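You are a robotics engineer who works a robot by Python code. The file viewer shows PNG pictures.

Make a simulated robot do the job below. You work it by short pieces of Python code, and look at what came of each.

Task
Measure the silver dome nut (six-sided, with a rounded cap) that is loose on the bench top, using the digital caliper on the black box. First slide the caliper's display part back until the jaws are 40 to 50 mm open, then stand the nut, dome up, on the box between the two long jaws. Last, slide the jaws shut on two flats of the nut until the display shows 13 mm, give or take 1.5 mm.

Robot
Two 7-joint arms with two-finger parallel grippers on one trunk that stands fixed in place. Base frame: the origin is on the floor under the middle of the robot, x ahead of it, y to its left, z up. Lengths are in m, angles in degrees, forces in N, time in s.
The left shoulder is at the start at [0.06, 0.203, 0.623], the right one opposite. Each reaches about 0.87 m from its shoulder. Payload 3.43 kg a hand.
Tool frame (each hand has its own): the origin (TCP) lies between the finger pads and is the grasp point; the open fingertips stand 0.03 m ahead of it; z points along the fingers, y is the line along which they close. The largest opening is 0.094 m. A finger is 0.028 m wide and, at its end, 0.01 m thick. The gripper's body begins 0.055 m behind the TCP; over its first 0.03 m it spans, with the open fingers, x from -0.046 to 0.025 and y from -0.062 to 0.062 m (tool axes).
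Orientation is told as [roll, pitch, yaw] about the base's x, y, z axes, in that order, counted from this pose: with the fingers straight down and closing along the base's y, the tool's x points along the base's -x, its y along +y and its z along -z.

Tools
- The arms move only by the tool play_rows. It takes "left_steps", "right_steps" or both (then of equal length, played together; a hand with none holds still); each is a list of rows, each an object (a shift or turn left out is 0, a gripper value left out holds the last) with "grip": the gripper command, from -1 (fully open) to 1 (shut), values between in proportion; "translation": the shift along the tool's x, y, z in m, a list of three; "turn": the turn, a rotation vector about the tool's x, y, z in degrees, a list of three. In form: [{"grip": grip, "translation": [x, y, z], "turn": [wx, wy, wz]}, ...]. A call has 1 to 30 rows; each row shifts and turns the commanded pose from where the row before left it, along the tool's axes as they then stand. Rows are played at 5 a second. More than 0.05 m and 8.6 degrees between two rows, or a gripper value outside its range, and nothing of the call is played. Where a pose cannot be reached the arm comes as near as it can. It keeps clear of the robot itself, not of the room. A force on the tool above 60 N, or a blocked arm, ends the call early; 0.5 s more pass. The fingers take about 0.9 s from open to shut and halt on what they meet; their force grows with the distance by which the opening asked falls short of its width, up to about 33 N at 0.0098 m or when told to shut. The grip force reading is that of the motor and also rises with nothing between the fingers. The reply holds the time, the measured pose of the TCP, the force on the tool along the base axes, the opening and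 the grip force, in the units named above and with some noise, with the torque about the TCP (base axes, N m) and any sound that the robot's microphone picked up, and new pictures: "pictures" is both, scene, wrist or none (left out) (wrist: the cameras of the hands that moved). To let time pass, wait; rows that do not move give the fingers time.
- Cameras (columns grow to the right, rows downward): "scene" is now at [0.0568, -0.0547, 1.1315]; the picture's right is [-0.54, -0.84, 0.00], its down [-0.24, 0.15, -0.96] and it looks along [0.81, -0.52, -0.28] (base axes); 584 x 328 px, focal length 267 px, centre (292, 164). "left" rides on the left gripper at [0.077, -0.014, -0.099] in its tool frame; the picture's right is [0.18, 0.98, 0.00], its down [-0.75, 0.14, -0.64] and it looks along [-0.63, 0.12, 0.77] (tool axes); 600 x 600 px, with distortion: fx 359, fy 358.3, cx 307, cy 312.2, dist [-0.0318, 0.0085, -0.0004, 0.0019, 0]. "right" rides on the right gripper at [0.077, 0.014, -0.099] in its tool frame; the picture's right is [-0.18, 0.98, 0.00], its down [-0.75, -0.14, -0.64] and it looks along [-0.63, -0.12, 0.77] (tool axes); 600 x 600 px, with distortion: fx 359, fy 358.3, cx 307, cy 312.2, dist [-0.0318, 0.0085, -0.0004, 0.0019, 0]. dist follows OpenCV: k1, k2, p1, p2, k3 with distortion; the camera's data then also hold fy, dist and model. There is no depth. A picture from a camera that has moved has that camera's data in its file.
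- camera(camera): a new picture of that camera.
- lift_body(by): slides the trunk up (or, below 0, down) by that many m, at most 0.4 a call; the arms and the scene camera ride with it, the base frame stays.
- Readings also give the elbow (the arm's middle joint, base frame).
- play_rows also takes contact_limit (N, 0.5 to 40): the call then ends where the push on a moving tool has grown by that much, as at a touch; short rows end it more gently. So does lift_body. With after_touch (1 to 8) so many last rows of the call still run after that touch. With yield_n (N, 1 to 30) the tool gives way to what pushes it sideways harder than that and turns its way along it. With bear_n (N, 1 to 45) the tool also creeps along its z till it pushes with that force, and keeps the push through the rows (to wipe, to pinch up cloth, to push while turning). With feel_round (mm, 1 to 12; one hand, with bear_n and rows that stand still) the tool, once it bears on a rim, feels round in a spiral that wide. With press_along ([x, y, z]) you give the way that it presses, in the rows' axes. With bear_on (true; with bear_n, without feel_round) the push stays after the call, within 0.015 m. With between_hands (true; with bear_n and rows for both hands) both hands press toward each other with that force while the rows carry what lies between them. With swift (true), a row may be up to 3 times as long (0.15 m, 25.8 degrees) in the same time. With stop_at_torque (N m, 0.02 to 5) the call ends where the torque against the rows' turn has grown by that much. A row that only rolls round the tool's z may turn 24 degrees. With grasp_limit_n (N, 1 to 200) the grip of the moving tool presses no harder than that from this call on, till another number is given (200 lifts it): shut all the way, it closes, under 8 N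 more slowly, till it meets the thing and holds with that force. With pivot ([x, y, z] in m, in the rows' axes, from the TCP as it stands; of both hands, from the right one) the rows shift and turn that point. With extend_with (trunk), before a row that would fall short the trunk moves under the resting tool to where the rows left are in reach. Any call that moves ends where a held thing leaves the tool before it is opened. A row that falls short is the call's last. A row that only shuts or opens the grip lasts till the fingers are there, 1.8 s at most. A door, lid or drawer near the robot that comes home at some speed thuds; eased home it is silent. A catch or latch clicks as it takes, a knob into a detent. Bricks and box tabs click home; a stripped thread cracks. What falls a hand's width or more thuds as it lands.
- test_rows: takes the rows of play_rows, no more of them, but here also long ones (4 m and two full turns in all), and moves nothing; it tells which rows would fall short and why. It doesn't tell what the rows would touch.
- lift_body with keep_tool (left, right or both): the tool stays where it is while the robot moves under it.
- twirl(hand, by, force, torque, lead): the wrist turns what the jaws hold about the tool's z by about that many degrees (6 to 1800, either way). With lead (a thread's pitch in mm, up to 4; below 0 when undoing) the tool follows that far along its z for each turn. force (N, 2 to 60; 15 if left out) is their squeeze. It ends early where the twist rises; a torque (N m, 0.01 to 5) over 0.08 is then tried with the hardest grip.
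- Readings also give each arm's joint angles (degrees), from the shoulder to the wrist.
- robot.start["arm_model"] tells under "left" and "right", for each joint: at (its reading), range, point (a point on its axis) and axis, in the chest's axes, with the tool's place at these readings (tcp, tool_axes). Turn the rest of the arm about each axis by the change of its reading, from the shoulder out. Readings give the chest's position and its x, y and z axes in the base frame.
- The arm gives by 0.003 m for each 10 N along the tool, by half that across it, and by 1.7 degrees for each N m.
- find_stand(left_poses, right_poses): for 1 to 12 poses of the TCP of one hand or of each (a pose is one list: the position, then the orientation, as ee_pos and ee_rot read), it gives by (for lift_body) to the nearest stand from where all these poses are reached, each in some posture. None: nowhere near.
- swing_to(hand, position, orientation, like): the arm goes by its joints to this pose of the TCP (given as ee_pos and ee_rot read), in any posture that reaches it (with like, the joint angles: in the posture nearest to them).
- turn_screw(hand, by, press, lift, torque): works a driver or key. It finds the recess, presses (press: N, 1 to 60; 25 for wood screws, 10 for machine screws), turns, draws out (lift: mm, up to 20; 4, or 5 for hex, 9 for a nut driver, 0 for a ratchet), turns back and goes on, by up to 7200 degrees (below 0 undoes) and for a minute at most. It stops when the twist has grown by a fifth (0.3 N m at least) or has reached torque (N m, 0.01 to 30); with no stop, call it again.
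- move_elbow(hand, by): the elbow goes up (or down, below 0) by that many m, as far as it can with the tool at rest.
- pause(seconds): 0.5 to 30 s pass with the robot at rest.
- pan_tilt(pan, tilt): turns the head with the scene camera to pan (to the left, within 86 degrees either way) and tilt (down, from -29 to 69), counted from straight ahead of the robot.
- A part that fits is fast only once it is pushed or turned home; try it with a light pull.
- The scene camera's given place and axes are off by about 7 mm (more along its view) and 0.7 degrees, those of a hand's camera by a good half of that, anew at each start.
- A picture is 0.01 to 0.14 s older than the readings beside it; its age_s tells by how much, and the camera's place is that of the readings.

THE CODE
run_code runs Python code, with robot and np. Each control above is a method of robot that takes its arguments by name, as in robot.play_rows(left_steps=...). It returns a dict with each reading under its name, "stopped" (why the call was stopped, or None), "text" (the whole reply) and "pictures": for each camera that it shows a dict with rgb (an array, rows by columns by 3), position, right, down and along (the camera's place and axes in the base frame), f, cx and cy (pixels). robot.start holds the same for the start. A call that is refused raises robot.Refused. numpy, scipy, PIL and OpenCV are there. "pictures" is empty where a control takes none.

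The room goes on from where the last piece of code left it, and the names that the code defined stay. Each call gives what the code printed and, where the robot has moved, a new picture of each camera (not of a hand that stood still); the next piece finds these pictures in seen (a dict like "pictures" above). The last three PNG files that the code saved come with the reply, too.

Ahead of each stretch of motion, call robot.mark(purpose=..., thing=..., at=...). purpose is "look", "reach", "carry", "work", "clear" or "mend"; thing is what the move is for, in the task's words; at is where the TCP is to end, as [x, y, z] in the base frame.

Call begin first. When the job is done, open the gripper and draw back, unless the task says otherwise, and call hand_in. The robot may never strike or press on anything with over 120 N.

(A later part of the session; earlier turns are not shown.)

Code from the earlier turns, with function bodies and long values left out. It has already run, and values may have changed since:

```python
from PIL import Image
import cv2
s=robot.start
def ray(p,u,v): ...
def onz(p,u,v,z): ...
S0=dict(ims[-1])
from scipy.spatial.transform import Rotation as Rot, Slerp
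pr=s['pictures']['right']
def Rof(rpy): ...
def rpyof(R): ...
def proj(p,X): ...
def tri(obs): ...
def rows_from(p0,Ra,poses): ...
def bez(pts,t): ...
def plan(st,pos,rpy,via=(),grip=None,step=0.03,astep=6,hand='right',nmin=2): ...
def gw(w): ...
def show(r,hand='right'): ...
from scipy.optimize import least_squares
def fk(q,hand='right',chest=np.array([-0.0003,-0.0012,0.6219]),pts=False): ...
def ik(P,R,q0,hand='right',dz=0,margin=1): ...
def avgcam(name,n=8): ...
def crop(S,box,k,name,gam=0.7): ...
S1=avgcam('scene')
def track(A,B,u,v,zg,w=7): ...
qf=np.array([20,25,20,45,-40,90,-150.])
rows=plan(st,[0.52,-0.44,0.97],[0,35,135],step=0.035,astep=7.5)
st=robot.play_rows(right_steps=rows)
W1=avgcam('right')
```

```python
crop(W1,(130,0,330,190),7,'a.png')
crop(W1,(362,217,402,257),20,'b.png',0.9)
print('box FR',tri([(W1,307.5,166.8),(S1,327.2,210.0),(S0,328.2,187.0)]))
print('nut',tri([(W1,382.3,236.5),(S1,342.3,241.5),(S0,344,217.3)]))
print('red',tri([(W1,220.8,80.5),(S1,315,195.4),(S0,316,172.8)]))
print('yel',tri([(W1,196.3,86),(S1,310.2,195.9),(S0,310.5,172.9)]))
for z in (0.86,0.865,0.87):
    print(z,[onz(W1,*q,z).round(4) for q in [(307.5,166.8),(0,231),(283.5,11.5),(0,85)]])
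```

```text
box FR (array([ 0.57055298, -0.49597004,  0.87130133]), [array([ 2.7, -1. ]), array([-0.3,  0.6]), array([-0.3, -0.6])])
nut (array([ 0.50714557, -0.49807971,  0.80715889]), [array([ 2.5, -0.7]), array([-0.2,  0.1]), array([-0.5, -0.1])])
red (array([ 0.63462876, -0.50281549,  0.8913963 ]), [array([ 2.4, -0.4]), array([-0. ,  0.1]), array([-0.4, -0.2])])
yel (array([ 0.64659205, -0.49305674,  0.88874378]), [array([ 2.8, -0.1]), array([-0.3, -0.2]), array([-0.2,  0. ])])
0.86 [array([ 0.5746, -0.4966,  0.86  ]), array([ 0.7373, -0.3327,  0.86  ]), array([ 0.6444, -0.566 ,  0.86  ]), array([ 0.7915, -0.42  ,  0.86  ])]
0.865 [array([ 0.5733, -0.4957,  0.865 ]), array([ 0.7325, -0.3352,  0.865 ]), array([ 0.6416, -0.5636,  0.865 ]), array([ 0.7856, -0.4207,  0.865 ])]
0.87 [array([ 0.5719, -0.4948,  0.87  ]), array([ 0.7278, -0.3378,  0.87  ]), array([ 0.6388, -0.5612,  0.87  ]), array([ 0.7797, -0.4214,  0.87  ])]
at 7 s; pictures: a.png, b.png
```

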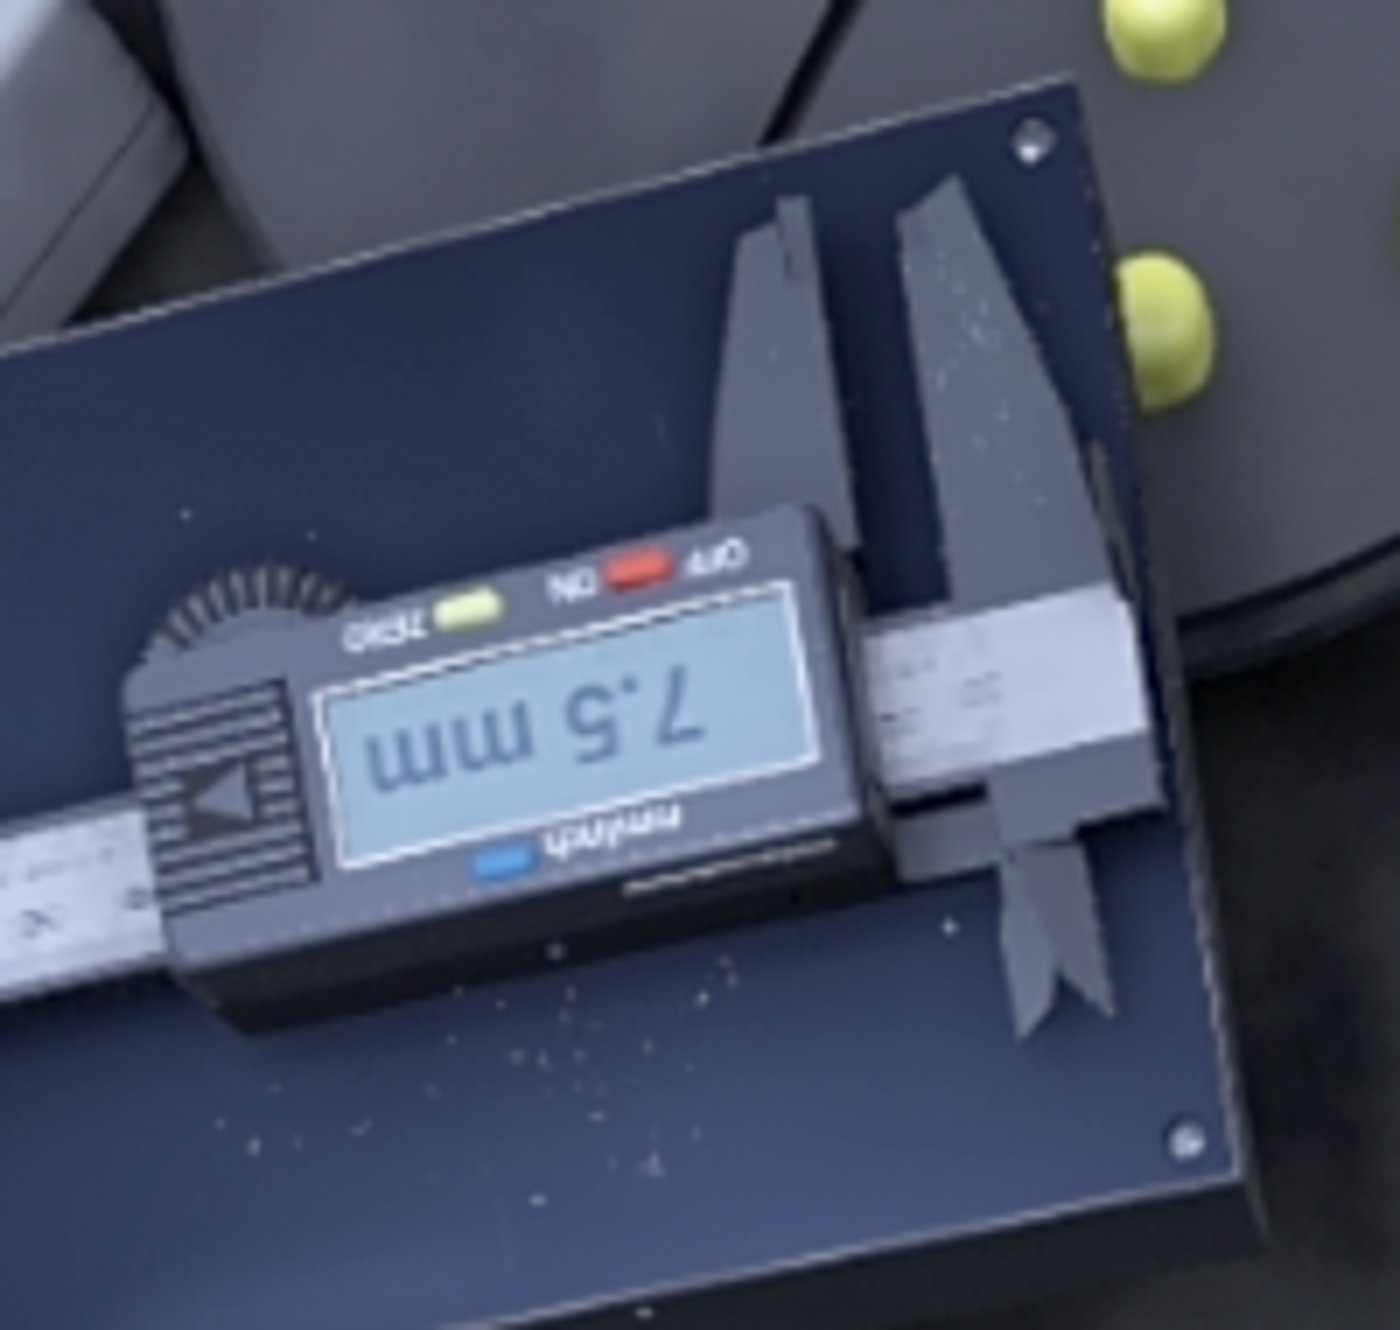

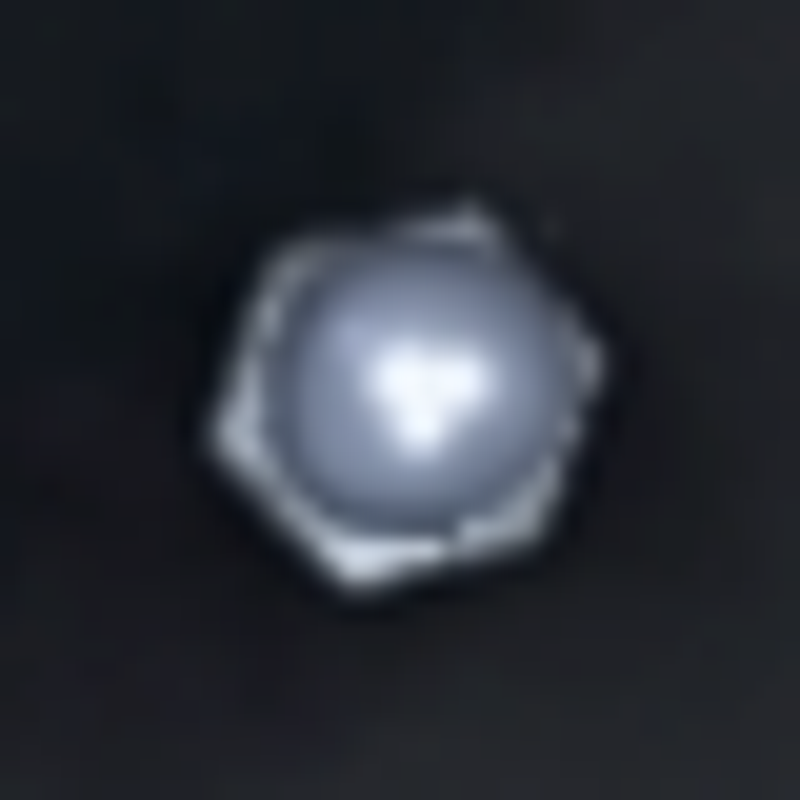

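```python
th=np.radians(45.0)
U=np.array([np.cos(th),np.sin(th),0]);V=np.array([np.sin(th),-np.cos(th),0]);Z=np.array([0,0,1.])
def uv(X): X=np.array(X);return (np.array([X@U,X@V,X[2]])*1000).round(1)
def xyz(u,v,z): return (u*U+v*V+z*Z)/1000
c=lambda x,y:(130+x/7-.5,y/7-.5)
for nm,q,z in [('top far R',(810,503),.888),('top near R',(860,815),.888),('top near L',(180,975),.888),('top far L',(122,685),.888),('bot near L',(248,1033),.872),('bot near R',(900,880),.872),('thumb',(260,565),.885),
 ('mov jaw tip',(808,197),.876),('mov jaw root',(858,545),.876),('fix tip',(897,215),.876),('fix root',(948,600),.876),('fix out tip',(957,175),.876),('fix out root',(1115,585),.876),('beam end near',(1148,730),.878),('beam near',(890,790),.878),('beam far',(865,635),.878),('beamL far',(135,808),.878),('beamL near',(160,955),.878),('small1',(1020,1040),.876),('small2',(1112,1020),.876),('boxFR',(1240,1172),.871),('boxBR',(1075,78),.871)]:
    print(nm,uv(onz(W1,*c(*q),z)))
c2=lambda x,y:(362+x/20-.5,217+y/20-.5)
H=np.array([uv(onz(W1,*c2(*q),0.806)) for q in [(478,203),(608,357),(542,540),(352,594),(208,435),(280,245)]]);print(H,H.mean(0));d=H-H.mean(0);print(np.degrees(np.arctan2(d[:,1],d[:,0])),np.hypot(d[:,0],d[:,1]))
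print(uv(st['right_ee_pos']))
# finger geometry in the tool frame
Rt=Rof(st['right_ee_rot']);Pt=np.array(st['right_ee_pos'])
def ontool(W,Pt,Rt,u,v,y):
    o=Rt.T@(W['position']-Pt);d=Rt.T@ray(W,u,v);return (o+d*(y-o[1])/d[1])*1000
crop(W1,(60,230,230,420),6,'a.png');crop(W1,(390,190,560,380),6,'b.png')
for q,y in [((182,251),-.047),((205,303),-.047),((412.5,211.5),.047),((412.5,272),.047)]: print(ontool(W1,Pt,Rt,*q,y).round(1))
```

```text
top far R [ 80.5 808.2 888. ]
top near R [ 80.4 782.9 888. ]
top near L [140.8 782.3 888. ]
top far L [141.6 807.  888. ]
bot near L [142.8 783.6 872. ]
bot near R [ 80.8 784.4 872. ]
thumb [129.  815.7 885. ]
mov jaw tip [ 78.8 840.5 876. ]
mov jaw root [ 79.2 811.1 876. ]
fix tip [ 71.5 837.2 876. ]
fix root [ 72.2 804.8 876. ]
fix out tip [ 65.8 839.3 876. ]
fix out root [ 57.8 802.9 876. ]
beam end near [ 56.7 789.5 878. ]
beam near [ 79.4 789.2 878. ]
beam far [ 79.4 802.4 878. ]
beamL far [147.1 802.2 878. ]
beamL near [147.1 789.2 878. ]
small1 [ 71.9 767.1 876. ]
small2 [ 63.7 767.2 876. ]
boxFR [ 55. 754. 871.]
boxBR [ 55.  848.4 871. ]
[[4.800e+00 7.179e+02 8.060e+02]
 [7.000e-01 7.112e+02 8.060e+02]
 [4.100e+00 7.045e+02 8.060e+02]
 [1.170e+01 7.036e+02 8.060e+02]
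 [1.640e+01 7.107e+02 8.060e+02]
 [1.260e+01 7.176e+02 8.060e+02]] [  8.38333333 710.91666667 806.        ]
[ 117.16356082  177.88809741 -123.72439693  -65.61507244   -1.5481577
   57.75124249] [7.84902683 7.68855571 7.71495661 8.03329876 8.01959406 7.90235549]
[ 55.6 676.9 970.9]
[ 15.9 -47.   21.9]
[ -9.6 -47.   20.8]
[ 3.  47.  47.4]
[-29.1  47.   47.4]
at 7 s; pictures: a.png, b.png
```

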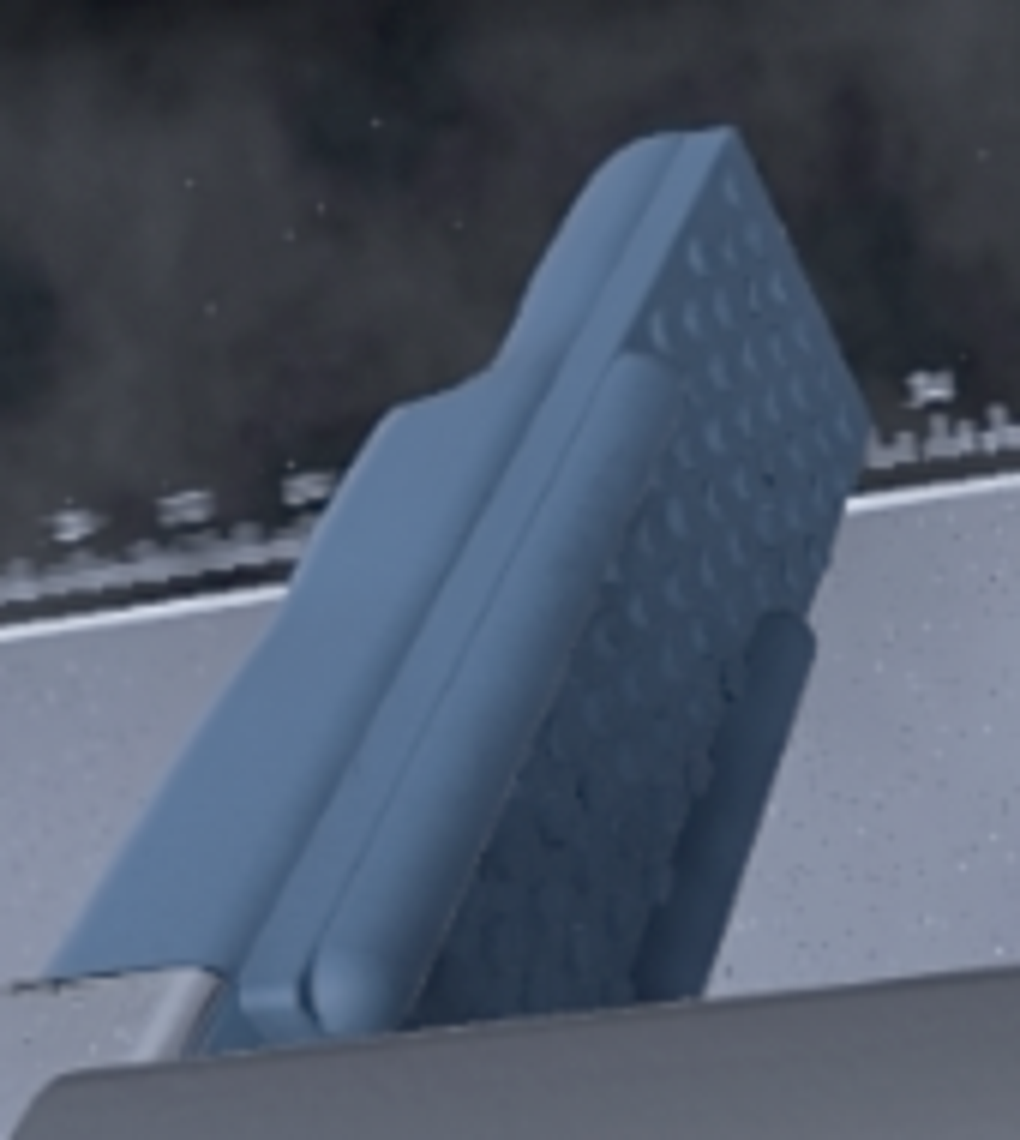

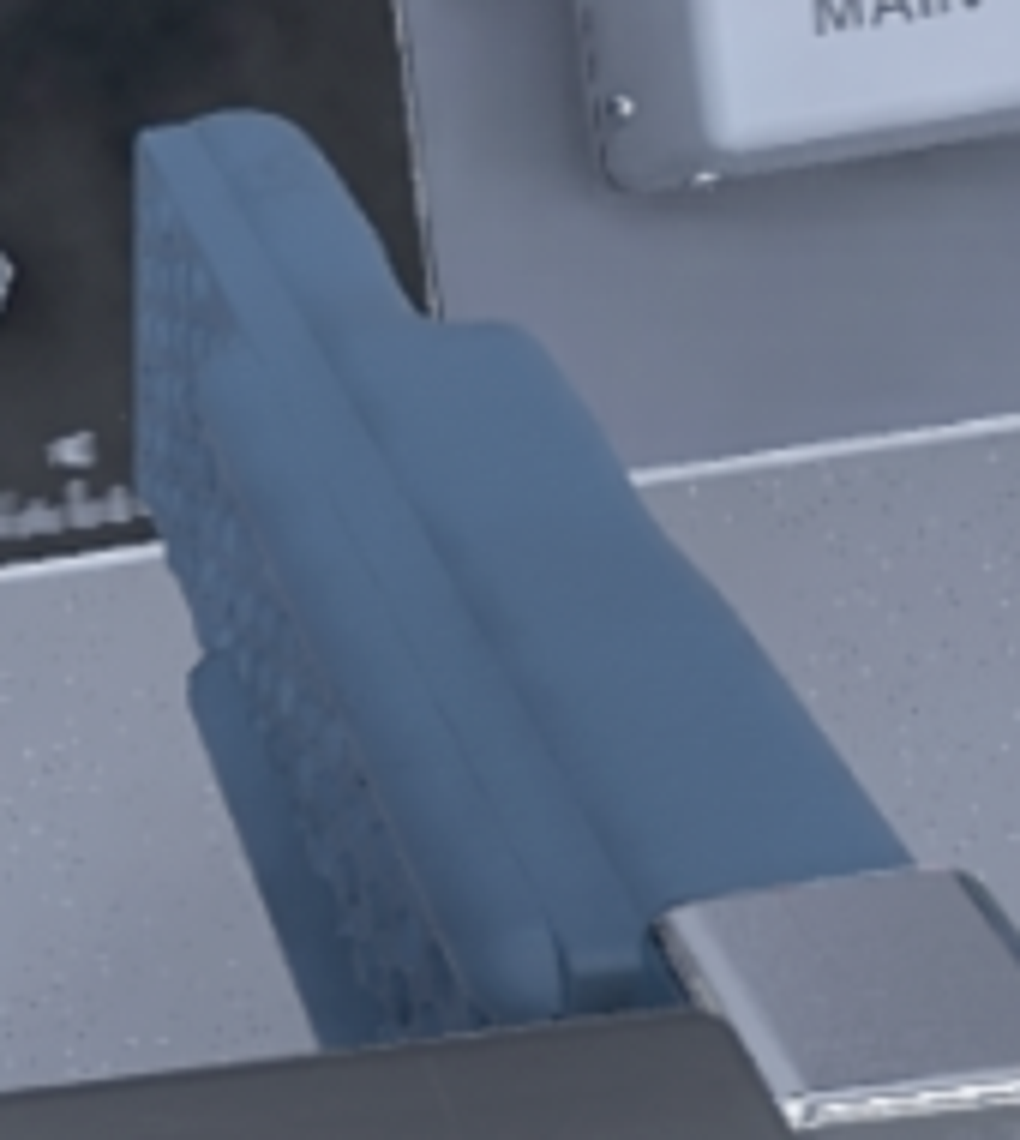

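```python
CORN=np.array([-0.014,0,0.030])
def tcp_for(u,v,z,rpy): return xyz(u,v,z)-Rof(rpy)@CORN
for tilt in (35,40,45):
    for nm,q in [('above disp',(111,795,910)),('disp open up',(151,795,905)),('nut place',(93,823,872)),('nut above',(93,823,895))]:
        rpy=[0,tilt,135];P=tcp_for(*q,rpy)
        qq,e=ik(P,Rof(rpy),np.array(st['right_joint angles']),dz=0.072)
        print(tilt,nm,P.round(3),qq.round(0),round(e,1),robot.test_rows(right_steps=plan(st,P,rpy))['text'][:90])
for yaw in (107,167):
    rpy=[0,45,yaw];P=tcp_for(8,711,801,rpy);qq,e=ik(P,Rof(rpy),np.array(st['right_joint angles']),dz=0.072)
    print(yaw,qq.round(0),e,robot.test_rows(right_steps=plan(st,P,rpy))['text'][:200])
```

```text
35 above disp [ 0.637 -0.48   0.943] [  10.   43.   42.   13.  -77.   92. -155.] 6.5 right hand would fall short: row 6 (row 6: the arm is stretched; short by 0.015 m and 0.0 
35 disp open up [ 0.665 -0.451  0.938] [   6.   45.   33.   13.  -71.   89. -152.] 13.4 right hand would fall short: row 6, 7 (row 6: the arm is stretched; short by 0.019 m and 0
35 nut place [ 0.644 -0.512  0.905] [  14.   44.   32.   13.  -65.   88. -157.] 2.0 right hand would fall short: row 7 (row 7: the arm is stretched; short by 0.005 m and 0.0 
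35 nut above [ 0.644 -0.512  0.928] [  13.   43.   37.   13.  -71.   88. -157.] 10.5 right hand would fall short: row 6, 7 (row 6: the arm is stretched; short by 0.012 m and 0
40 above disp [ 0.635 -0.478  0.942] [  18.   36.   46.   32.  -76.   87. -145.] 0.0 every row is in reach
40 disp open up [ 0.663 -0.449  0.937] [   6.   45.   39.   13.  -79.   89. -151.] 1.2 every row is in reach
40 nut place [ 0.642 -0.51   0.904] [  26.   36.   47.   38.  -74.   81. -143.] 0.0 every row is in reach
40 nut above [ 0.642 -0.51   0.927] [  19.   40.   44.   24.  -76.   85. -151.] 0.0 every row is in reach
45 above disp [ 0.633 -0.476  0.941] [  25.   31.   48.   46.  -77.   80. -137.] 0.0 every row is in reach
45 disp open up [ 0.661 -0.447  0.936] [  17.   36.   45.   39.  -80.   82. -137.] 0.0 every row is in reach
45 nut place [ 0.64  -0.508  0.903] [  32.   31.   49.   51.  -76.   74. -136.] 0.0 every row is in reach
45 nut above [ 0.64  -0.508  0.926] [  27.   33.   48.   43.  -76.   77. -140.] 0.0 every row is in reach
107 [ 46.  12.  49.  92. -75.  77. -92.] 0.00013838071912774857 every row is in reach
167 [ 102.   37.  115.   99.  -72.   60. -154.] 0.0022204800509581005 every row is in reach
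at 7 s; pictures: scene
```

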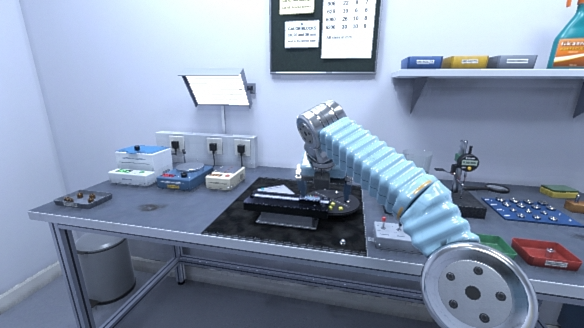

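```python
ST1=st
TILT=42
rpy=[0,TILT,135]
P=tcp_for(111,790,914,rpy)
robot.mark(purpose='reach',thing="caliper's display part",at=P.tolist())
st=robot.play_rows(right_steps=plan(st,P,rpy,grip=gw(0.080),step=0.028));show(st)
ST2=st
W2=avgcam('right')
crop(W2,(0,60,600,420),2.5,'a.png')
print(P,robot.camera(camera='right').keys())
```

```text
None {'time_s': 9.1, 'right_ee_pos': [0.6302, -0.4731, 0.9438], 'right_ee_rot': [-0.1, 41.6, 135.0], 'right_ft_force': [0.9, -0.2, 0.3], 'right_torque': [-0.01, -0.03, 0.0], 'right_width': 0.08, 'right_grasp_force': 0.0, 'right_joint angles': [22.6, 32.3, 48.8, 39.9, -76.4, 84.8, -140.8], 'right_elbow': [0.2576, -0.348, 0.9367], "right joints allow a turn about the tool's z of": [310.0, -30.0]}
[ 0.63026556 -0.47328786  0.94566217] dict_keys(['stopped', 'text', 'taken', 'pictures'])
at 9 s; pictures: scene, right, a.png
```

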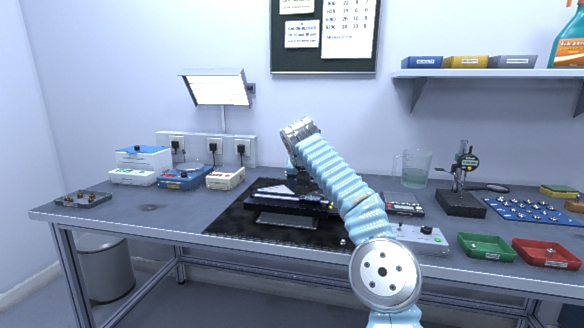

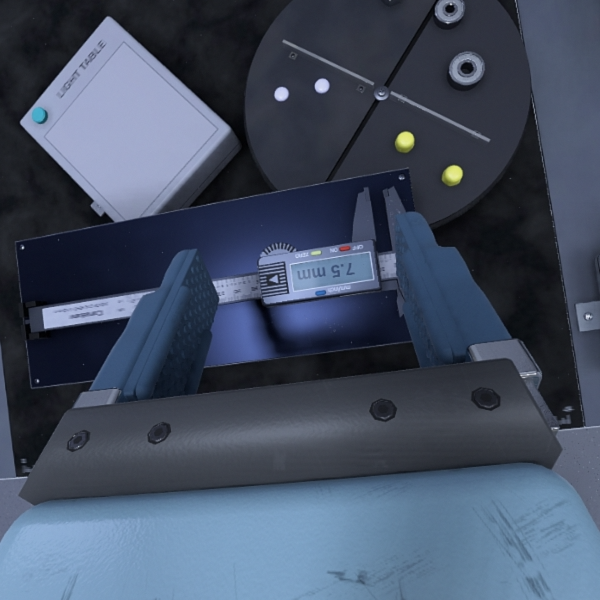

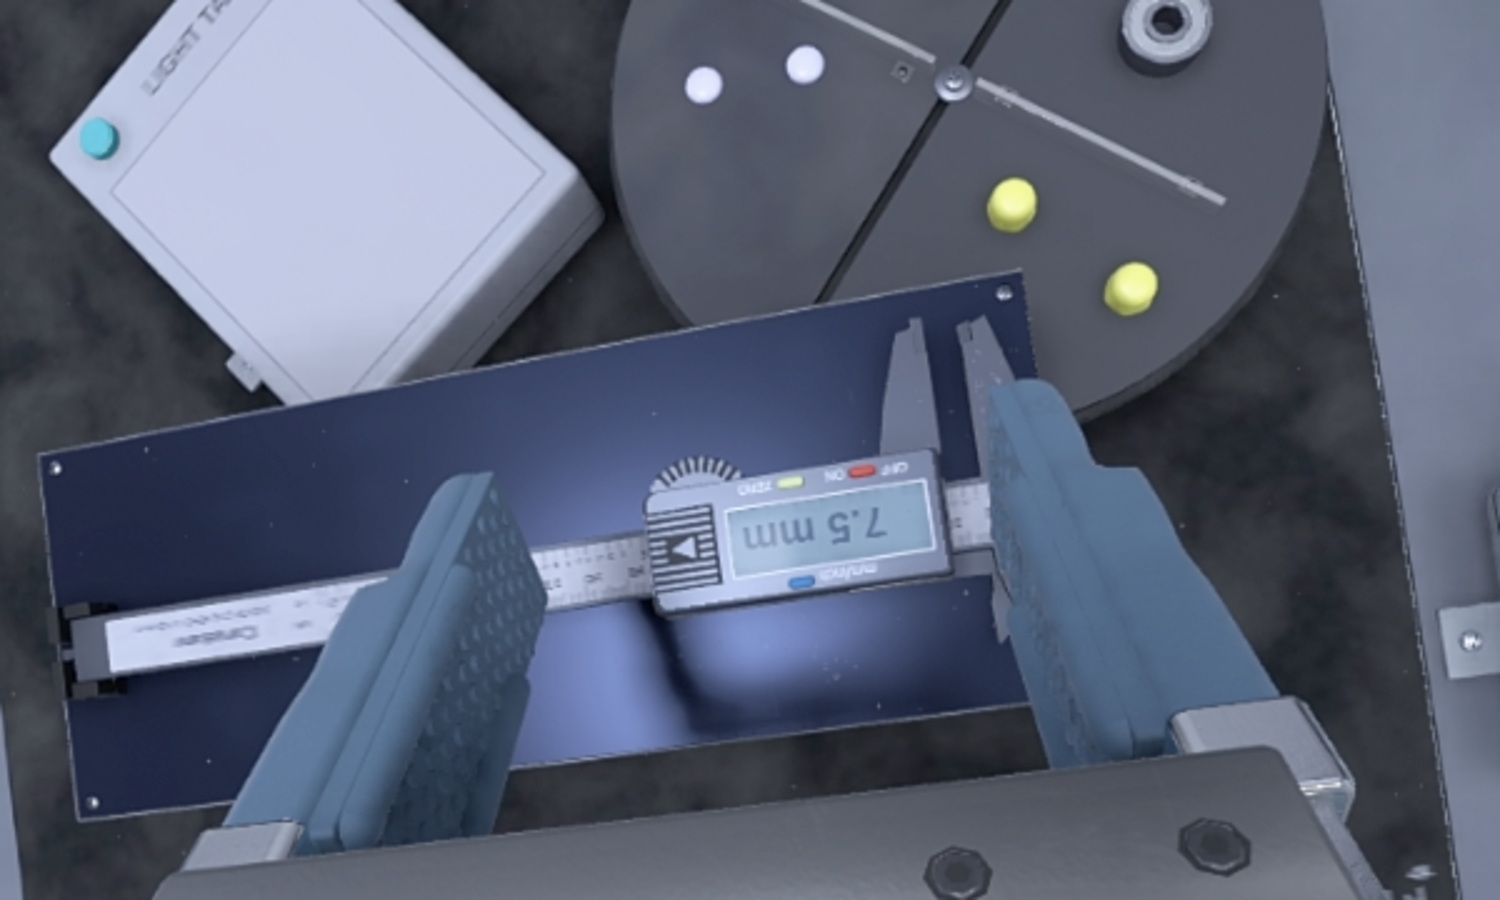

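```python
crop(W2,(230,160,430,350),7,'a.png')
crop(W2,(140,235,250,345),10,'b.png',0.6)
crop(W2,(370,195,480,305),10,'c.png',0.6)
```

```text
at 9 s; pictures: a.png, b.png, c.png
```

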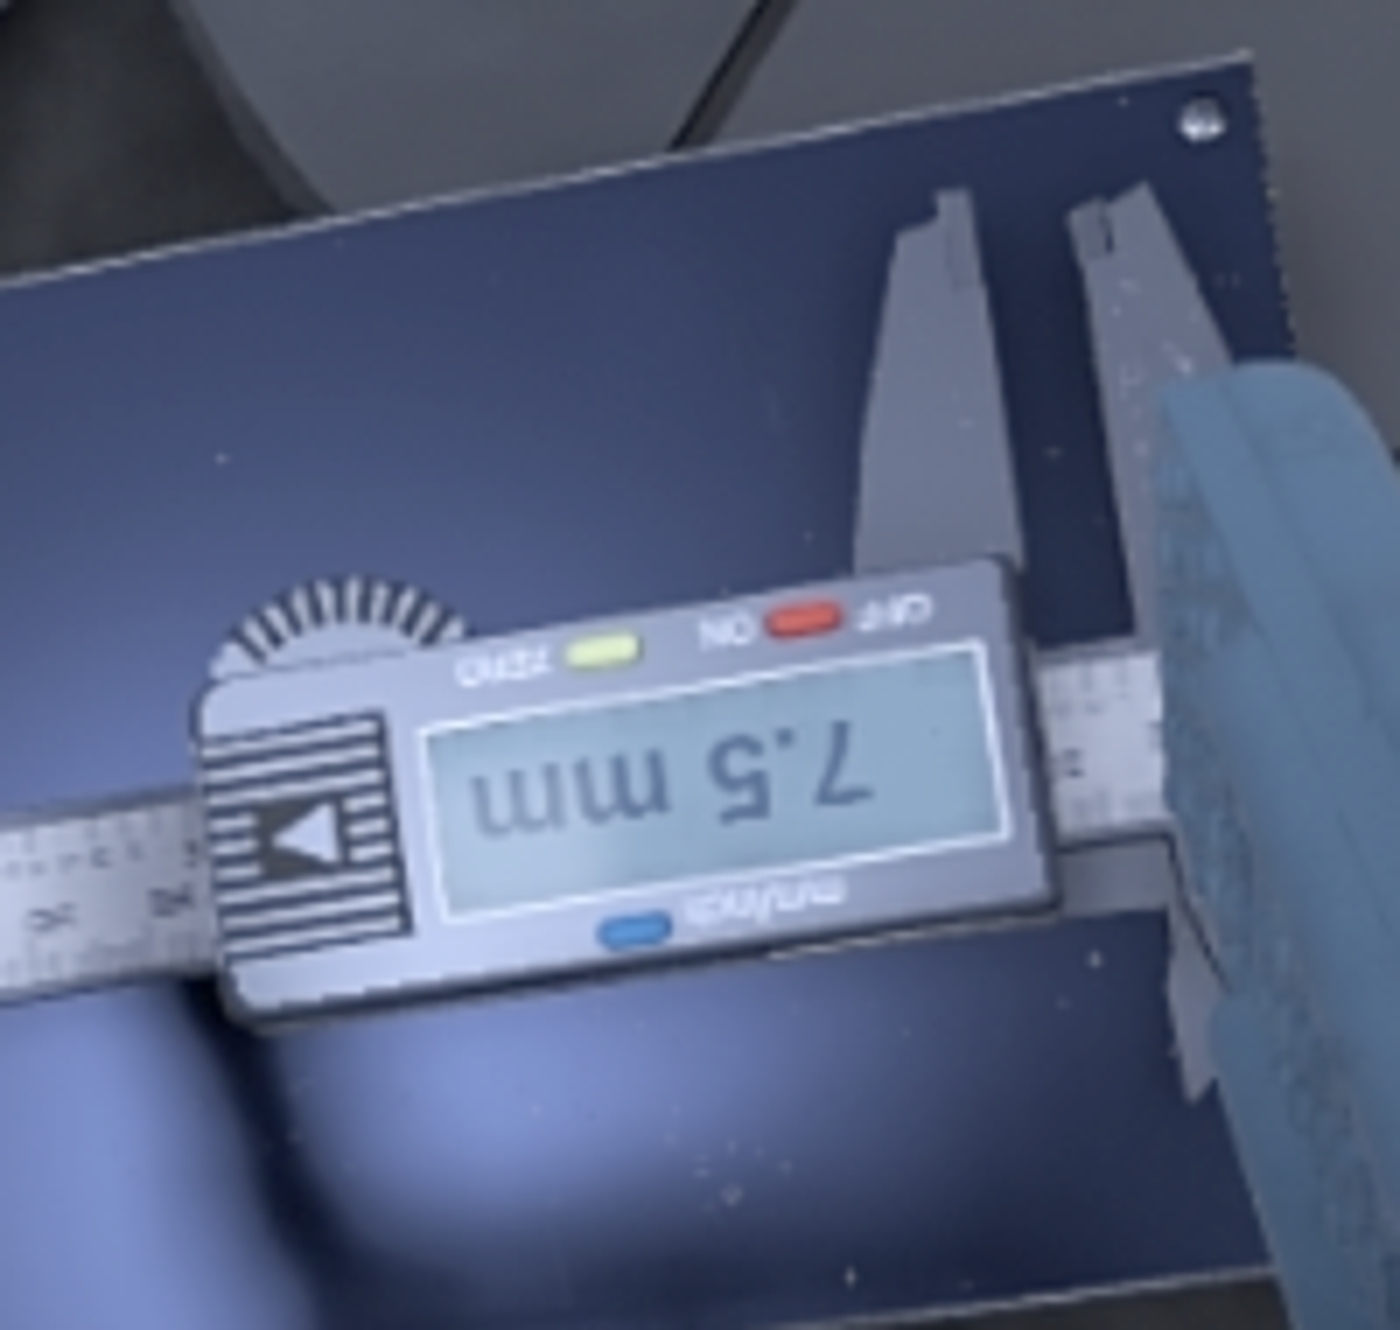

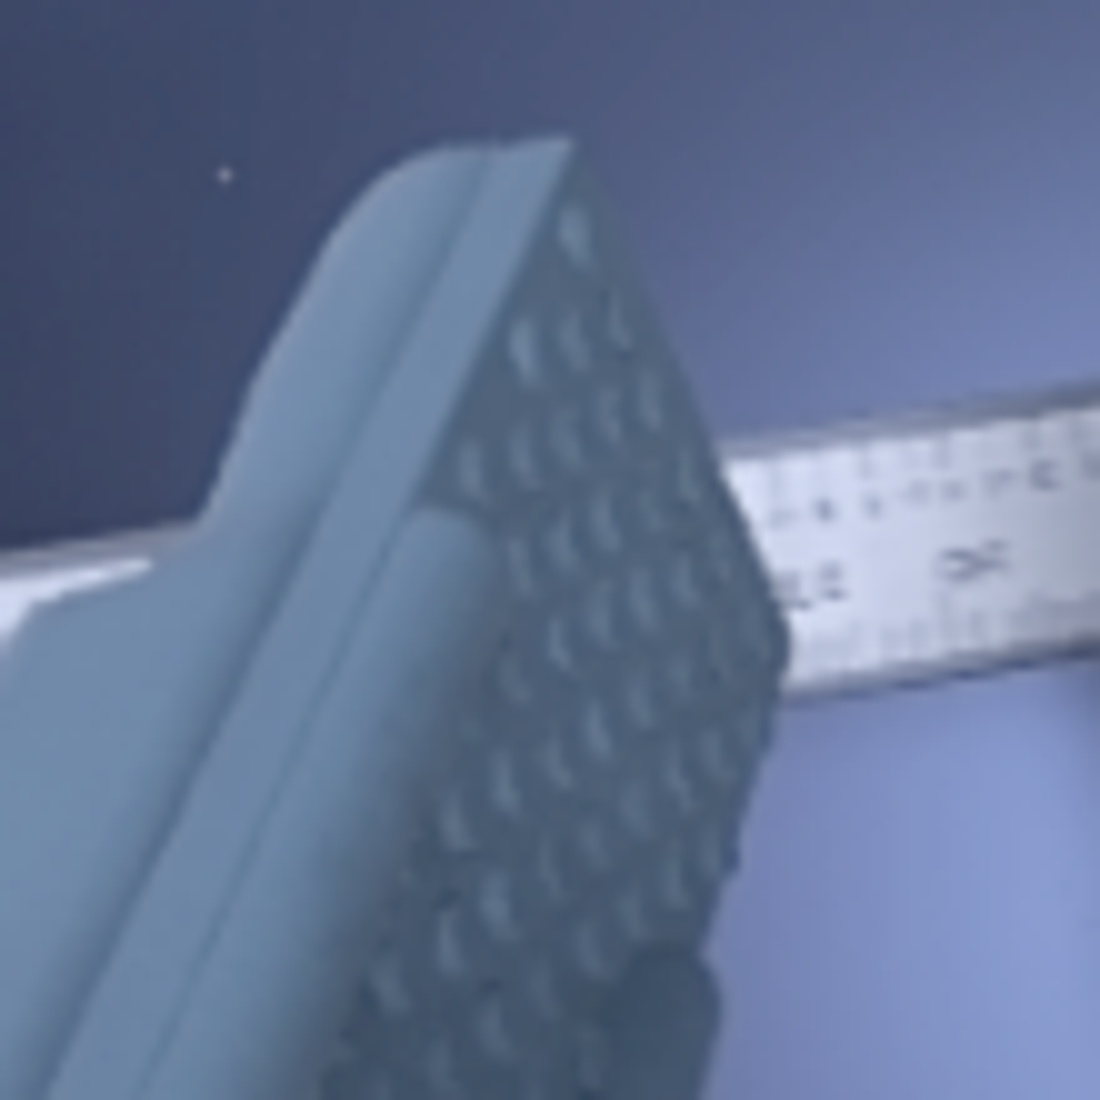

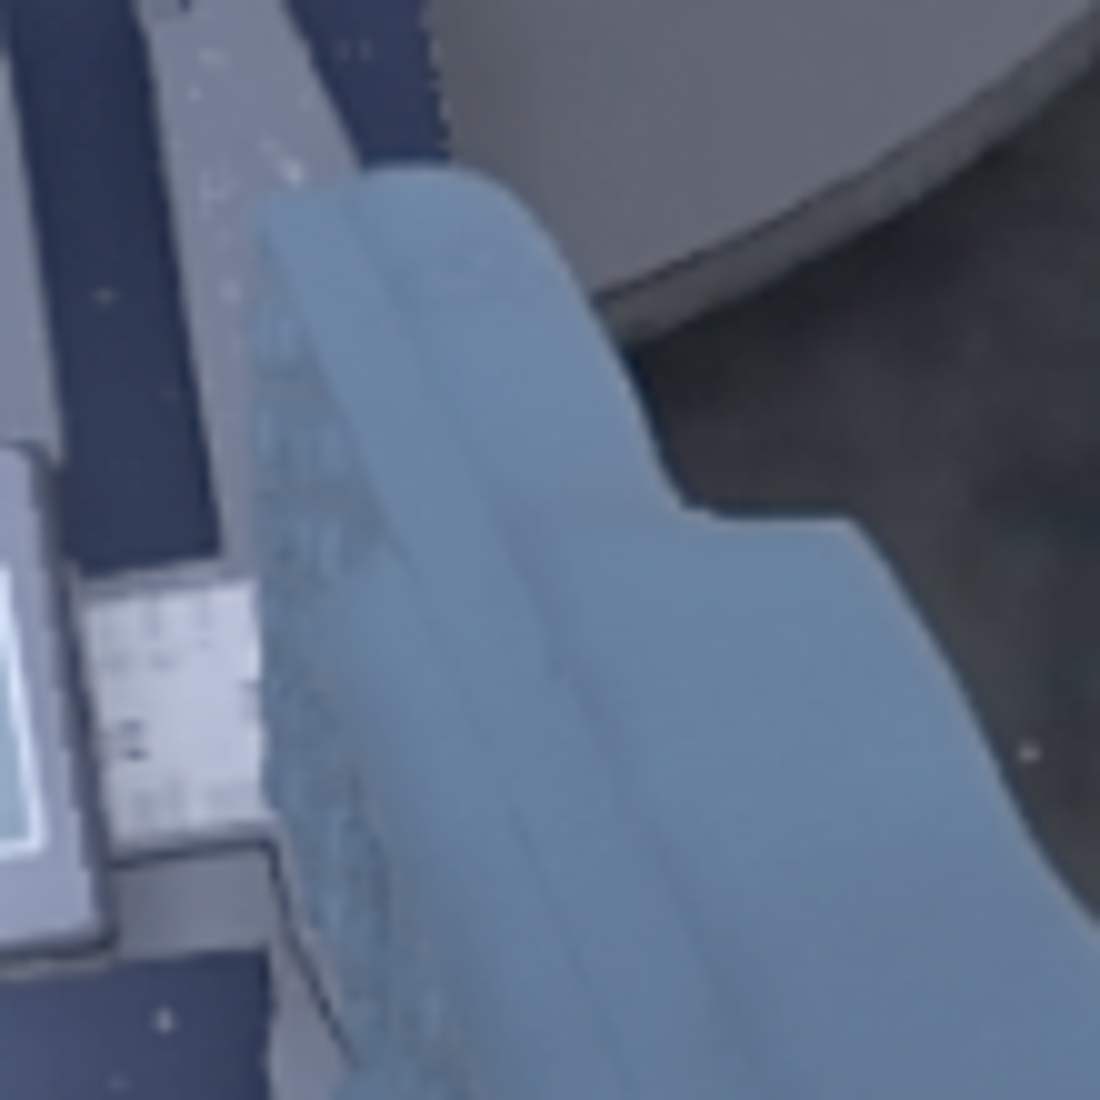

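```python
c1=lambda x,y:(130+x/7-.5,y/7-.5)
c2=lambda x,y:(230+x/7-.5,160+y/7-.5)
OBS={
'lcdFL':[('W1',c1(316,697)),('W2',c2(424,733))],
'lcdFR':[('W1',c1(788,582)),('W2',c2(976,646))],
'lcdNR':[('W1',c1(818,758)),('W2',c2(1005,836))],
'lcdNL':[('W1',c1(342,868)),('W2',c2(447,920))],
'red':[('W1',c1(637,566)),('W2',c2(804,617))],
'yel':[('W1',c1(468,608)),('W2',c2(603,650))],
'blue':[('W1',c1(503,860)),('W2',c2(635,930))],
'screwBR':[('W1',c1(1033,138)),('W2',c2(1202,118))],
'boxBR':[('W1',c1(1075,76)),('W2',c2(1252,54))],
'dust1':[('W1',c1(185,514)),('W2',c2(222,458))],
'dust2':[('W1',c1(950,926)),('W2',c2(1095,959))],
'dust3':[('W1',c1(654,1165)),('W2',c2(732,1193))],
'movtip':[('W1',c1(808,197)),('W2',c2(968,188))],
'movtip2':[('W1',c1(738,238)),('W2',c2(896,235))],
'fixtip':[('W1',c1(897,215)),('W2',c2(1067,212))],
'fixout':[('W1',c1(957,174)),('W2',c2(1146,180))],
'jawdust':[('W1',c1(986,335)),('W2',c2(1186,365))],
'small1':[('W1',c1(1020,1040)),('W2',c2(1193,1104))],
'beam0':[('W1',c1(893,722)),('W2',c2(1071,765))],
'beam70':[('W1',c1(140,897)),('W2',c2(175,900))],
'beam80':[('W1',c1(38,922)),('W2',c2(52,916))],
'tabscrew':[('W1',(1176/2.5-.5,428/2.5-.5)),('W2',(1471/2.5-.5,60+641/2.5-.5))],
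}
VW={'W1':W1,'W2':W2}
for k,o in OBS.items():
    X,e=tri([(VW[n],*q) for n,q in o]);print(k,uv(X),e)
# nominal camera in tool
def camR(W): 
    M=np.stack([W['right'],W['down'],W['along']],1);u_,_,vt=np.linalg.svd(M);return u_@vt
Rcs=[Rof(S_['right_ee_rot']).T@camR(W) for S_,W in ((s,pr),(ST1,W1),(ST2,W2))]
tcs=[Rof(S_['right_ee_rot']).T@(W['position']-S_['right_ee_pos']) for S_,W in ((s,pr),(ST1,W1),(ST2,W2))]
print(np.round(Rcs,4),np.round(tcs,4))
```

```text
lcdFL [125.6 805.7 883.1] [array([ 1.6, -1.5]), array([-1.8,  1.6])]
lcdFR [ 83.4 805.6 883.7] [array([ 1.2, -1.4]), array([-1.4,  1.4])]
lcdNR [ 83.3 791.3 883. ] [array([ 1.2, -1.4]), array([-1.5,  1.4])]
lcdNL [125.9 791.3 882.8] [array([ 1.6, -1.5]), array([-1.9,  1.5])]
red [ 95.8 809.6 884. ] [array([ 1.3, -1.6]), array([-1.6,  1.6])]
yel [111.  809.8 883.4] [array([ 1.3, -1.5]), array([-1.6,  1.5])]
blue [111.5 788.4 883.6] [array([ 1.3, -1.3]), array([-1.6,  1.3])]
screwBR [ 58.7 847.4 868.1] [array([ 1.2, -2. ]), array([-1.5,  1.8])]
boxBR [ 54.2 851.7 868.3] [array([ 1.2, -2.2]), array([-1.6,  2. ])]
dust1 [142.2 834.7 865.7] [array([ 1.4, -1.4]), array([-1.6,  1.4])]
dust2 [ 76.7 782.  867.9] [array([ 1.3, -1.4]), array([-1.5,  1.4])]
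dust3 [108.  767.4 865.2] [array([ 1.3, -1.1]), array([-1.4,  1.2])]
movtip [ 78.3 843.1 873.8] [array([ 1.2, -2. ]), array([-1.6,  1.8])]
movtip2 [ 84.5 839.7 875.9] [array([ 1.3, -2. ]), array([-1.6,  1.8])]
fixtip [ 70.9 840.  873.4] [array([ 1.2, -1.9]), array([-1.5,  1.7])]
fixout [ 65.  840.6 875.7] [array([ 1.2, -2. ]), array([-1.6,  1.8])]
jawdust [ 64.4 825.2 878.1] [array([ 1.1, -1.7]), array([-1.5,  1.6])]
small1 [ 71.4 769.5 871.7] [array([ 1.4, -1.6]), array([-1.8,  1.5])]
beam0 [ 77.4 796.4 876.4] [array([ 1.5, -1.9]), array([-1.9,  1.8])]
beam70 [149.1 797.3 873.7] [array([ 1.4, -1.1]), array([-1.6,  1.2])]
beam80 [159.8 797.7 872.6] [array([ 1.4, -1. ]), array([-1.6,  1.1])]
tabscrew [-67.1 751.5 798.7] [array([ 1.2, -1.2]), array([-1.4,  1. ])]
[[[-1.857e-01 -7.532e-01 -6.310e-01]
  [ 9.826e-01 -1.418e-01 -1.199e-01]
  [ 9.000e-04 -6.423e-01  7.664e-01]]

 [[-1.840e-01 -7.518e-01 -6.332e-01]
  [ 9.829e-01 -1.422e-01 -1.168e-01]
  [-2.200e-03 -6.439e-01  7.651e-01]]

 [[-1.851e-01 -7.537e-01 -6.307e-01]
  [ 9.827e-01 -1.416e-01 -1.193e-01]
  [ 6.000e-04 -6.418e-01  7.668e-01]]] [[ 0.0759  0.015  -0.1002]
 [ 0.0771  0.0138 -0.1001]
 [ 0.0792  0.0148 -0.1007]]
at 9 s; pictures: none, as the robot has not moved
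```

```python
L=[robot.camera(camera='right') for i in range(5)]
for r in L: print(r['pictures']['right']['position'],r['pictures']['right']['along'],r['taken'])
print(L[0]['text'],W2['position'],seen['right']['position'])
for S_ in (s,ST1,ST2):
    a,b=fk(np.array(S_['right_joint angles']),chest=np.zeros(3));C=np.array(S_['chest axes']).T
    print(S_['chest position'],S_['chest axes'][2],(C@a+S_['chest position']-S_['right_ee_pos']).round(4),rpyof(C@b).round(2),S_['right_ee_rot'])
Rcn=Rot.from_matrix(Rcs).mean().as_matrix();tcn=np.array([0.077,0.014,-0.099])
def toolcam(x):
    R=Rcn@Rot.from_rotvec(np.radians(x[3:6])).as_matrix()
    return dict(W1,position=tcn+x[:3]/1000,right=R[:,0],down=R[:,1],along=R[:,2])
FO=[(-1,1,.0939,(60+733/6-.5,230+126/6-.5)),(-1,-1,.0939,(60+872/6-.5,230+430/6-.5)),(1,1,.0939,(390+137/6-.5,190+131/6-.5)),(1,-1,.0939,(390+137/6-.5,190+490/6-.5)),
(-1,1,.080,(140+57.3-.5,235+13.6-.5)),(-1,-1,.080,(140+79.3-.5,235+64.0-.5)),(1,1,.080,(370+25.5-.5,195+20.3-.5)),(1,-1,.080,(370+26.3-.5,195+79.0-.5))]
def fres(x,g):
    c=toolcam(x)
    return np.concatenate([proj(c,[sx*g[0]/1000,sy*(w/2+g[2]/1000),g[1]/1000])[0]-q for sy,sx,w,q in FO])
def f(y): return np.r_[fres(y[:6],y[6:])/0.4,y[:3]/2.5,y[3:6]/0.3,(y[6:]-[14,30,0])/[1.5,1,1]]
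r=least_squares(f,np.r_[np.zeros(6),14,30,0]);print(r.x.round(2),fres(r.x[:6],r.x[6:]).round(1),np.sqrt(np.diag(np.linalg.inv(r.jac.T@r.jac))).round(2))
```

```text
[ 0.6142 -0.4783  1.0717] [ 0.1117  0.0588 -0.992 ] 
[ 0.6142 -0.4783  1.0717] [ 0.1117  0.0588 -0.992 ] 
[ 0.6142 -0.4783  1.0717] [ 0.1117  0.0588 -0.992 ] 
[ 0.6142 -0.4783  1.0717] [ 0.1117  0.0588 -0.992 ] 
[ 0.6142 -0.4783  1.0717] [ 0.1117  0.0588 -0.992 ] 
taken [ 0.6142 -0.4783  1.0717] [ 0.6142 -0.4783  1.0717]
[-0.0003, -0.0012, 0.6219] [0.0012, -0.0003, 1.0] [-0.0004  0.0005  0.001 ] [ 0.06 -0.01 -0.01] [0.0, 0.1, 0.0]
[0.0013, 0.0007, 0.6934] [0.002, -0.0005, 1.0] [-0.0018  0.0008  0.0019] [-6.0000e-02  3.5200e+01  1.3471e+02] [-0.1, 35.3, 134.8]
[0.001, -0.0007, 0.6924] [0.0024, -0.0006, 1.0] [-0.0018  0.0008  0.0018] [ -0.3   41.66 135.  ] [-0.1, 41.6, 135.0]
[ 1.850e+00  4.070e+00 -1.140e+00 -1.000e-02  1.300e-01 -3.300e-01
  1.374e+01  3.018e+01  3.000e-01] [-0.3 -0.2 -0.   0.1  0.3  0.5  0.  -0.4  0.2 -0.4  0.2  0.7 -0.6  0.
  0.3 -0.4] [1.04 0.72 1.56 0.26 0.24 0.09 0.17 0.95 0.47]
at 9 s; pictures: none, as the robot has not moved
```

```python
STS={'W1':ST1,'W2':ST2}
def meanpose(W,S_):
    Ra=camR(W)@Rcn.T;Pa=W['position']-Ra@tcn
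    Rb=Rof(S_['right_ee_rot']);Pb=np.array(S_['right_ee_pos'])
    return (Pa+Pb)/2,Rot.from_matrix([Ra,Rb]).mean().as_matrix()
def viewcam(P,R,x):
    c=toolcam(x);return dict(c,position=P+R@c['position'],right=R@c['right'],down=R@c['down'],along=R@c['along'])
SAMEZ=[['lcdFL','lcdFR','lcdNR','lcdNL'],['boxBR','dust1','dust2','dust3'],['beam0','beam70','beam80']]
def BA(extra=None):
    names=list(VW);keys=list(OBS);MP={n:meanpose(VW[n],STS[n]) for n in names}
    X0=np.concatenate([tri([(VW[n],*q) for n,q in OBS[k]])[0]*1000 for k in keys])
    def unpack(y):
        x=y[:6];g=y[6:9];ps={}
        for i,n in enumerate(names):
            d=y[9+6*i:15+6*i];ps[n]=(MP[n][0]+d[:3]/1000,Rot.from_rotvec(np.radians(d[3:])).as_matrix()@MP[n][1])
        X=dict(zip(keys,y[9+6*len(names):].reshape(-1,3)/1000))
        return x,g,ps,X
    def f(y):
        x,g,ps,X=unpack(y);C={n:viewcam(*ps[n],x) for n in names}
        res=[fres(x,g)/0.4,x[:3]/2.5,x[3:]/0.3,(g-[14,30,0])/[1.5,1,1],(y[9:9+6*len(names)].reshape(-1,6)/[.7,.7,.7,.1,.1,.1]).ravel()]
        for k in keys:
            for n,q in OBS[k]: res.append((proj(C[n],X[k])[0]-q)/0.35)
        for G in SAMEZ:
            z=np.array([X[k][2] for k in G]);res.append((z-z.mean())/0.0002)
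        if extra: res.append(extra(x,g,ps,X))
        return np.concatenate(res)
    r=least_squares(f,np.r_[np.zeros(6),14,30,0,np.zeros(6*len(names)),X0],loss='soft_l1',f_scale=2)
    x,g,ps,X=unpack(r.x);print('cost',r.cost,len(r.fun)-len(r.x),x.round(2),g.round(2),r.x[9:9+6*len(names)].reshape(-1,6).round(2))
    return x,g,ps,X,{n:dict(viewcam(*ps[n],x),rgb=VW[n]['rgb']) for n in names}
xc,gc,PS,XS,CS=BA()
for k in XS: print(k,uv(XS[k]))
print('corner now',uv(PS['W2'][0]+PS['W2'][1]@CORN),rpyof(PS['W2'][1]))
zt=XS['lcdFL'][2];zb=XS['boxBR'][2];zbm=XS['beam0'][2]
for nm,q,z in [('R end far',c2(1018,580),zt-.001),('R end near',c2(1058,890),zt-.001),('L end far',c2(190,715),zt-.001),('L end near',c2(224,990),zt-.001),('far side',c2(700,600),zt),('near side',c2(700,955),zt),('boxBL',(38/2.5-.5,60+454/2.5-.5),zb),('boxFL',(78/2.5-.5,60+820/2.5-.5),zb),('beam L far',(106/2.5-.5,60+621/2.5-.5),zbm),('beam L near',(111/2.5-.5,60+672/2.5-.5),zbm),('beam R far',c2(1100,657),zbm),('beam R near',c2(1100,828),zbm)]:
    print(nm,uv(onz(CS['W2'],*q,z)))
```

```text
cost 20.10308178847959 49 [ 2.07  4.51 -1.1  -0.12 -0.   -0.32] [13.76 30.14  0.34] [[-0.24 -0.97 -0.23 -0.03  0.02 -0.1 ]
 [ 0.24  0.97  0.23  0.05 -0.02  0.06]]
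lcdFL [121.3 805.5 886.1]
lcdFR [ 79.5 805.8 886.1]
lcdNR [ 79.3 791.5 886. ]
lcdNL [121.5 791.2 886.1]
red [ 91.8 809.7 886.6]
yel [106.9 809.6 886.4]
blue [107.2 788.4 886.7]
screwBR [ 55.1 847.9 869.7]
boxBR [ 50.6 852.3 869.6]
dust1 [137.7 833.9 869.6]
dust2 [ 72.8 782.6 869.6]
dust3 [103.6 767.5 869.5]
movtip [ 74.6 843.4 875.7]
movtip2 [ 80.8 839.9 877.9]
fixtip [ 67.3 840.3 875.3]
fixout [ 61.4 841.  877.3]
jawdust [ 60.8 825.6 880. ]
small1 [ 67.4 770.  874.3]
beam0 [ 73.5 797.  878. ]
beam70 [144.1 796.7 877.9]
beam80 [154.3 796.8 877.8]
tabscrew [-70.5 752.7 801. ]
corner now [111.7 789.4 913.7] [ -0.19278832  41.61488095 135.00138516]
R end far [ 75.9 810.3 885.1]
R end near [ 76.2 787.1 885.1]
L end far [139.2 809.8 885.1]
L end near [139.3 788.4 885.1]
far side [ 99.3 812.3 886.1]
near side [102.8 785.9 886.1]
boxBL [302.9 851.7 869.6]
boxFL [302.  755.5 869.6]
beam L far [279.5 804.  878. ]
beam L near [279.6 791.4 878. ]
beam R far [ 70.  804.9 878. ]
beam R near [ 71.8 791.9 878. ]
at 9 s; pictures: none, as the robot has not moved
```

```python
def asst(P,R): return {'right_ee_pos':np.array(P),'right_ee_rot':rpyof(R)}
cur=asst(*PS['W2'])
P=tcp_for(107.6,797,880,rpy)
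robot.mark(purpose='reach',thing="caliper's display part",at=P.tolist())
st=robot.play_rows(right_steps=plan(cur,P,rpy,grip=gw(0.073),step=0.008),contact_limit=4);show(st)
ST3=st;W3=avgcam('right')
Pm,Rm=meanpose(W3,ST3);print(uv(Pm+Rm@CORN),rpyof(Rm))
crop(W3,(170,150,470,390),5,'a.png')
C3=viewcam(Pm,Rm,xc)
for k in ('lcdFL','lcdFR','lcdNR','lcdNL','screwBR'): print(k,((proj(C3,XS[k])[0]+.5-[170,150])*5).round())
```

```text
None {'time_s': 10.9, 'right_ee_pos': [0.6326, -0.4799, 0.9129], 'right_ee_rot': [0.4, 42.1, 135.3], 'right_ft_force': [0.4, -0.1, -0.3], 'right_torque': [-0.01, 0.01, 0.01], 'right_width': 0.0731, 'right_grasp_force': 0.1, 'right_joint angles': [28.8, 30.1, 48.7, 50.1, -74.4, 79.1, -135.9], 'right_elbow': [0.2449, -0.3618, 0.9378], "right joints allow a turn about the tool's z of": [310.0, -30.0]}
[107.2 796.6 881.7] [  0.43212657  42.16111871 135.35832161]
lcdFL [501. 607.]
lcdFR [975. 532.]
lcdNR [1001.  696.]
lcdNL [520. 768.]
screwBR [1165.   89.]
at 11 s; pictures: scene, right, a.png
```

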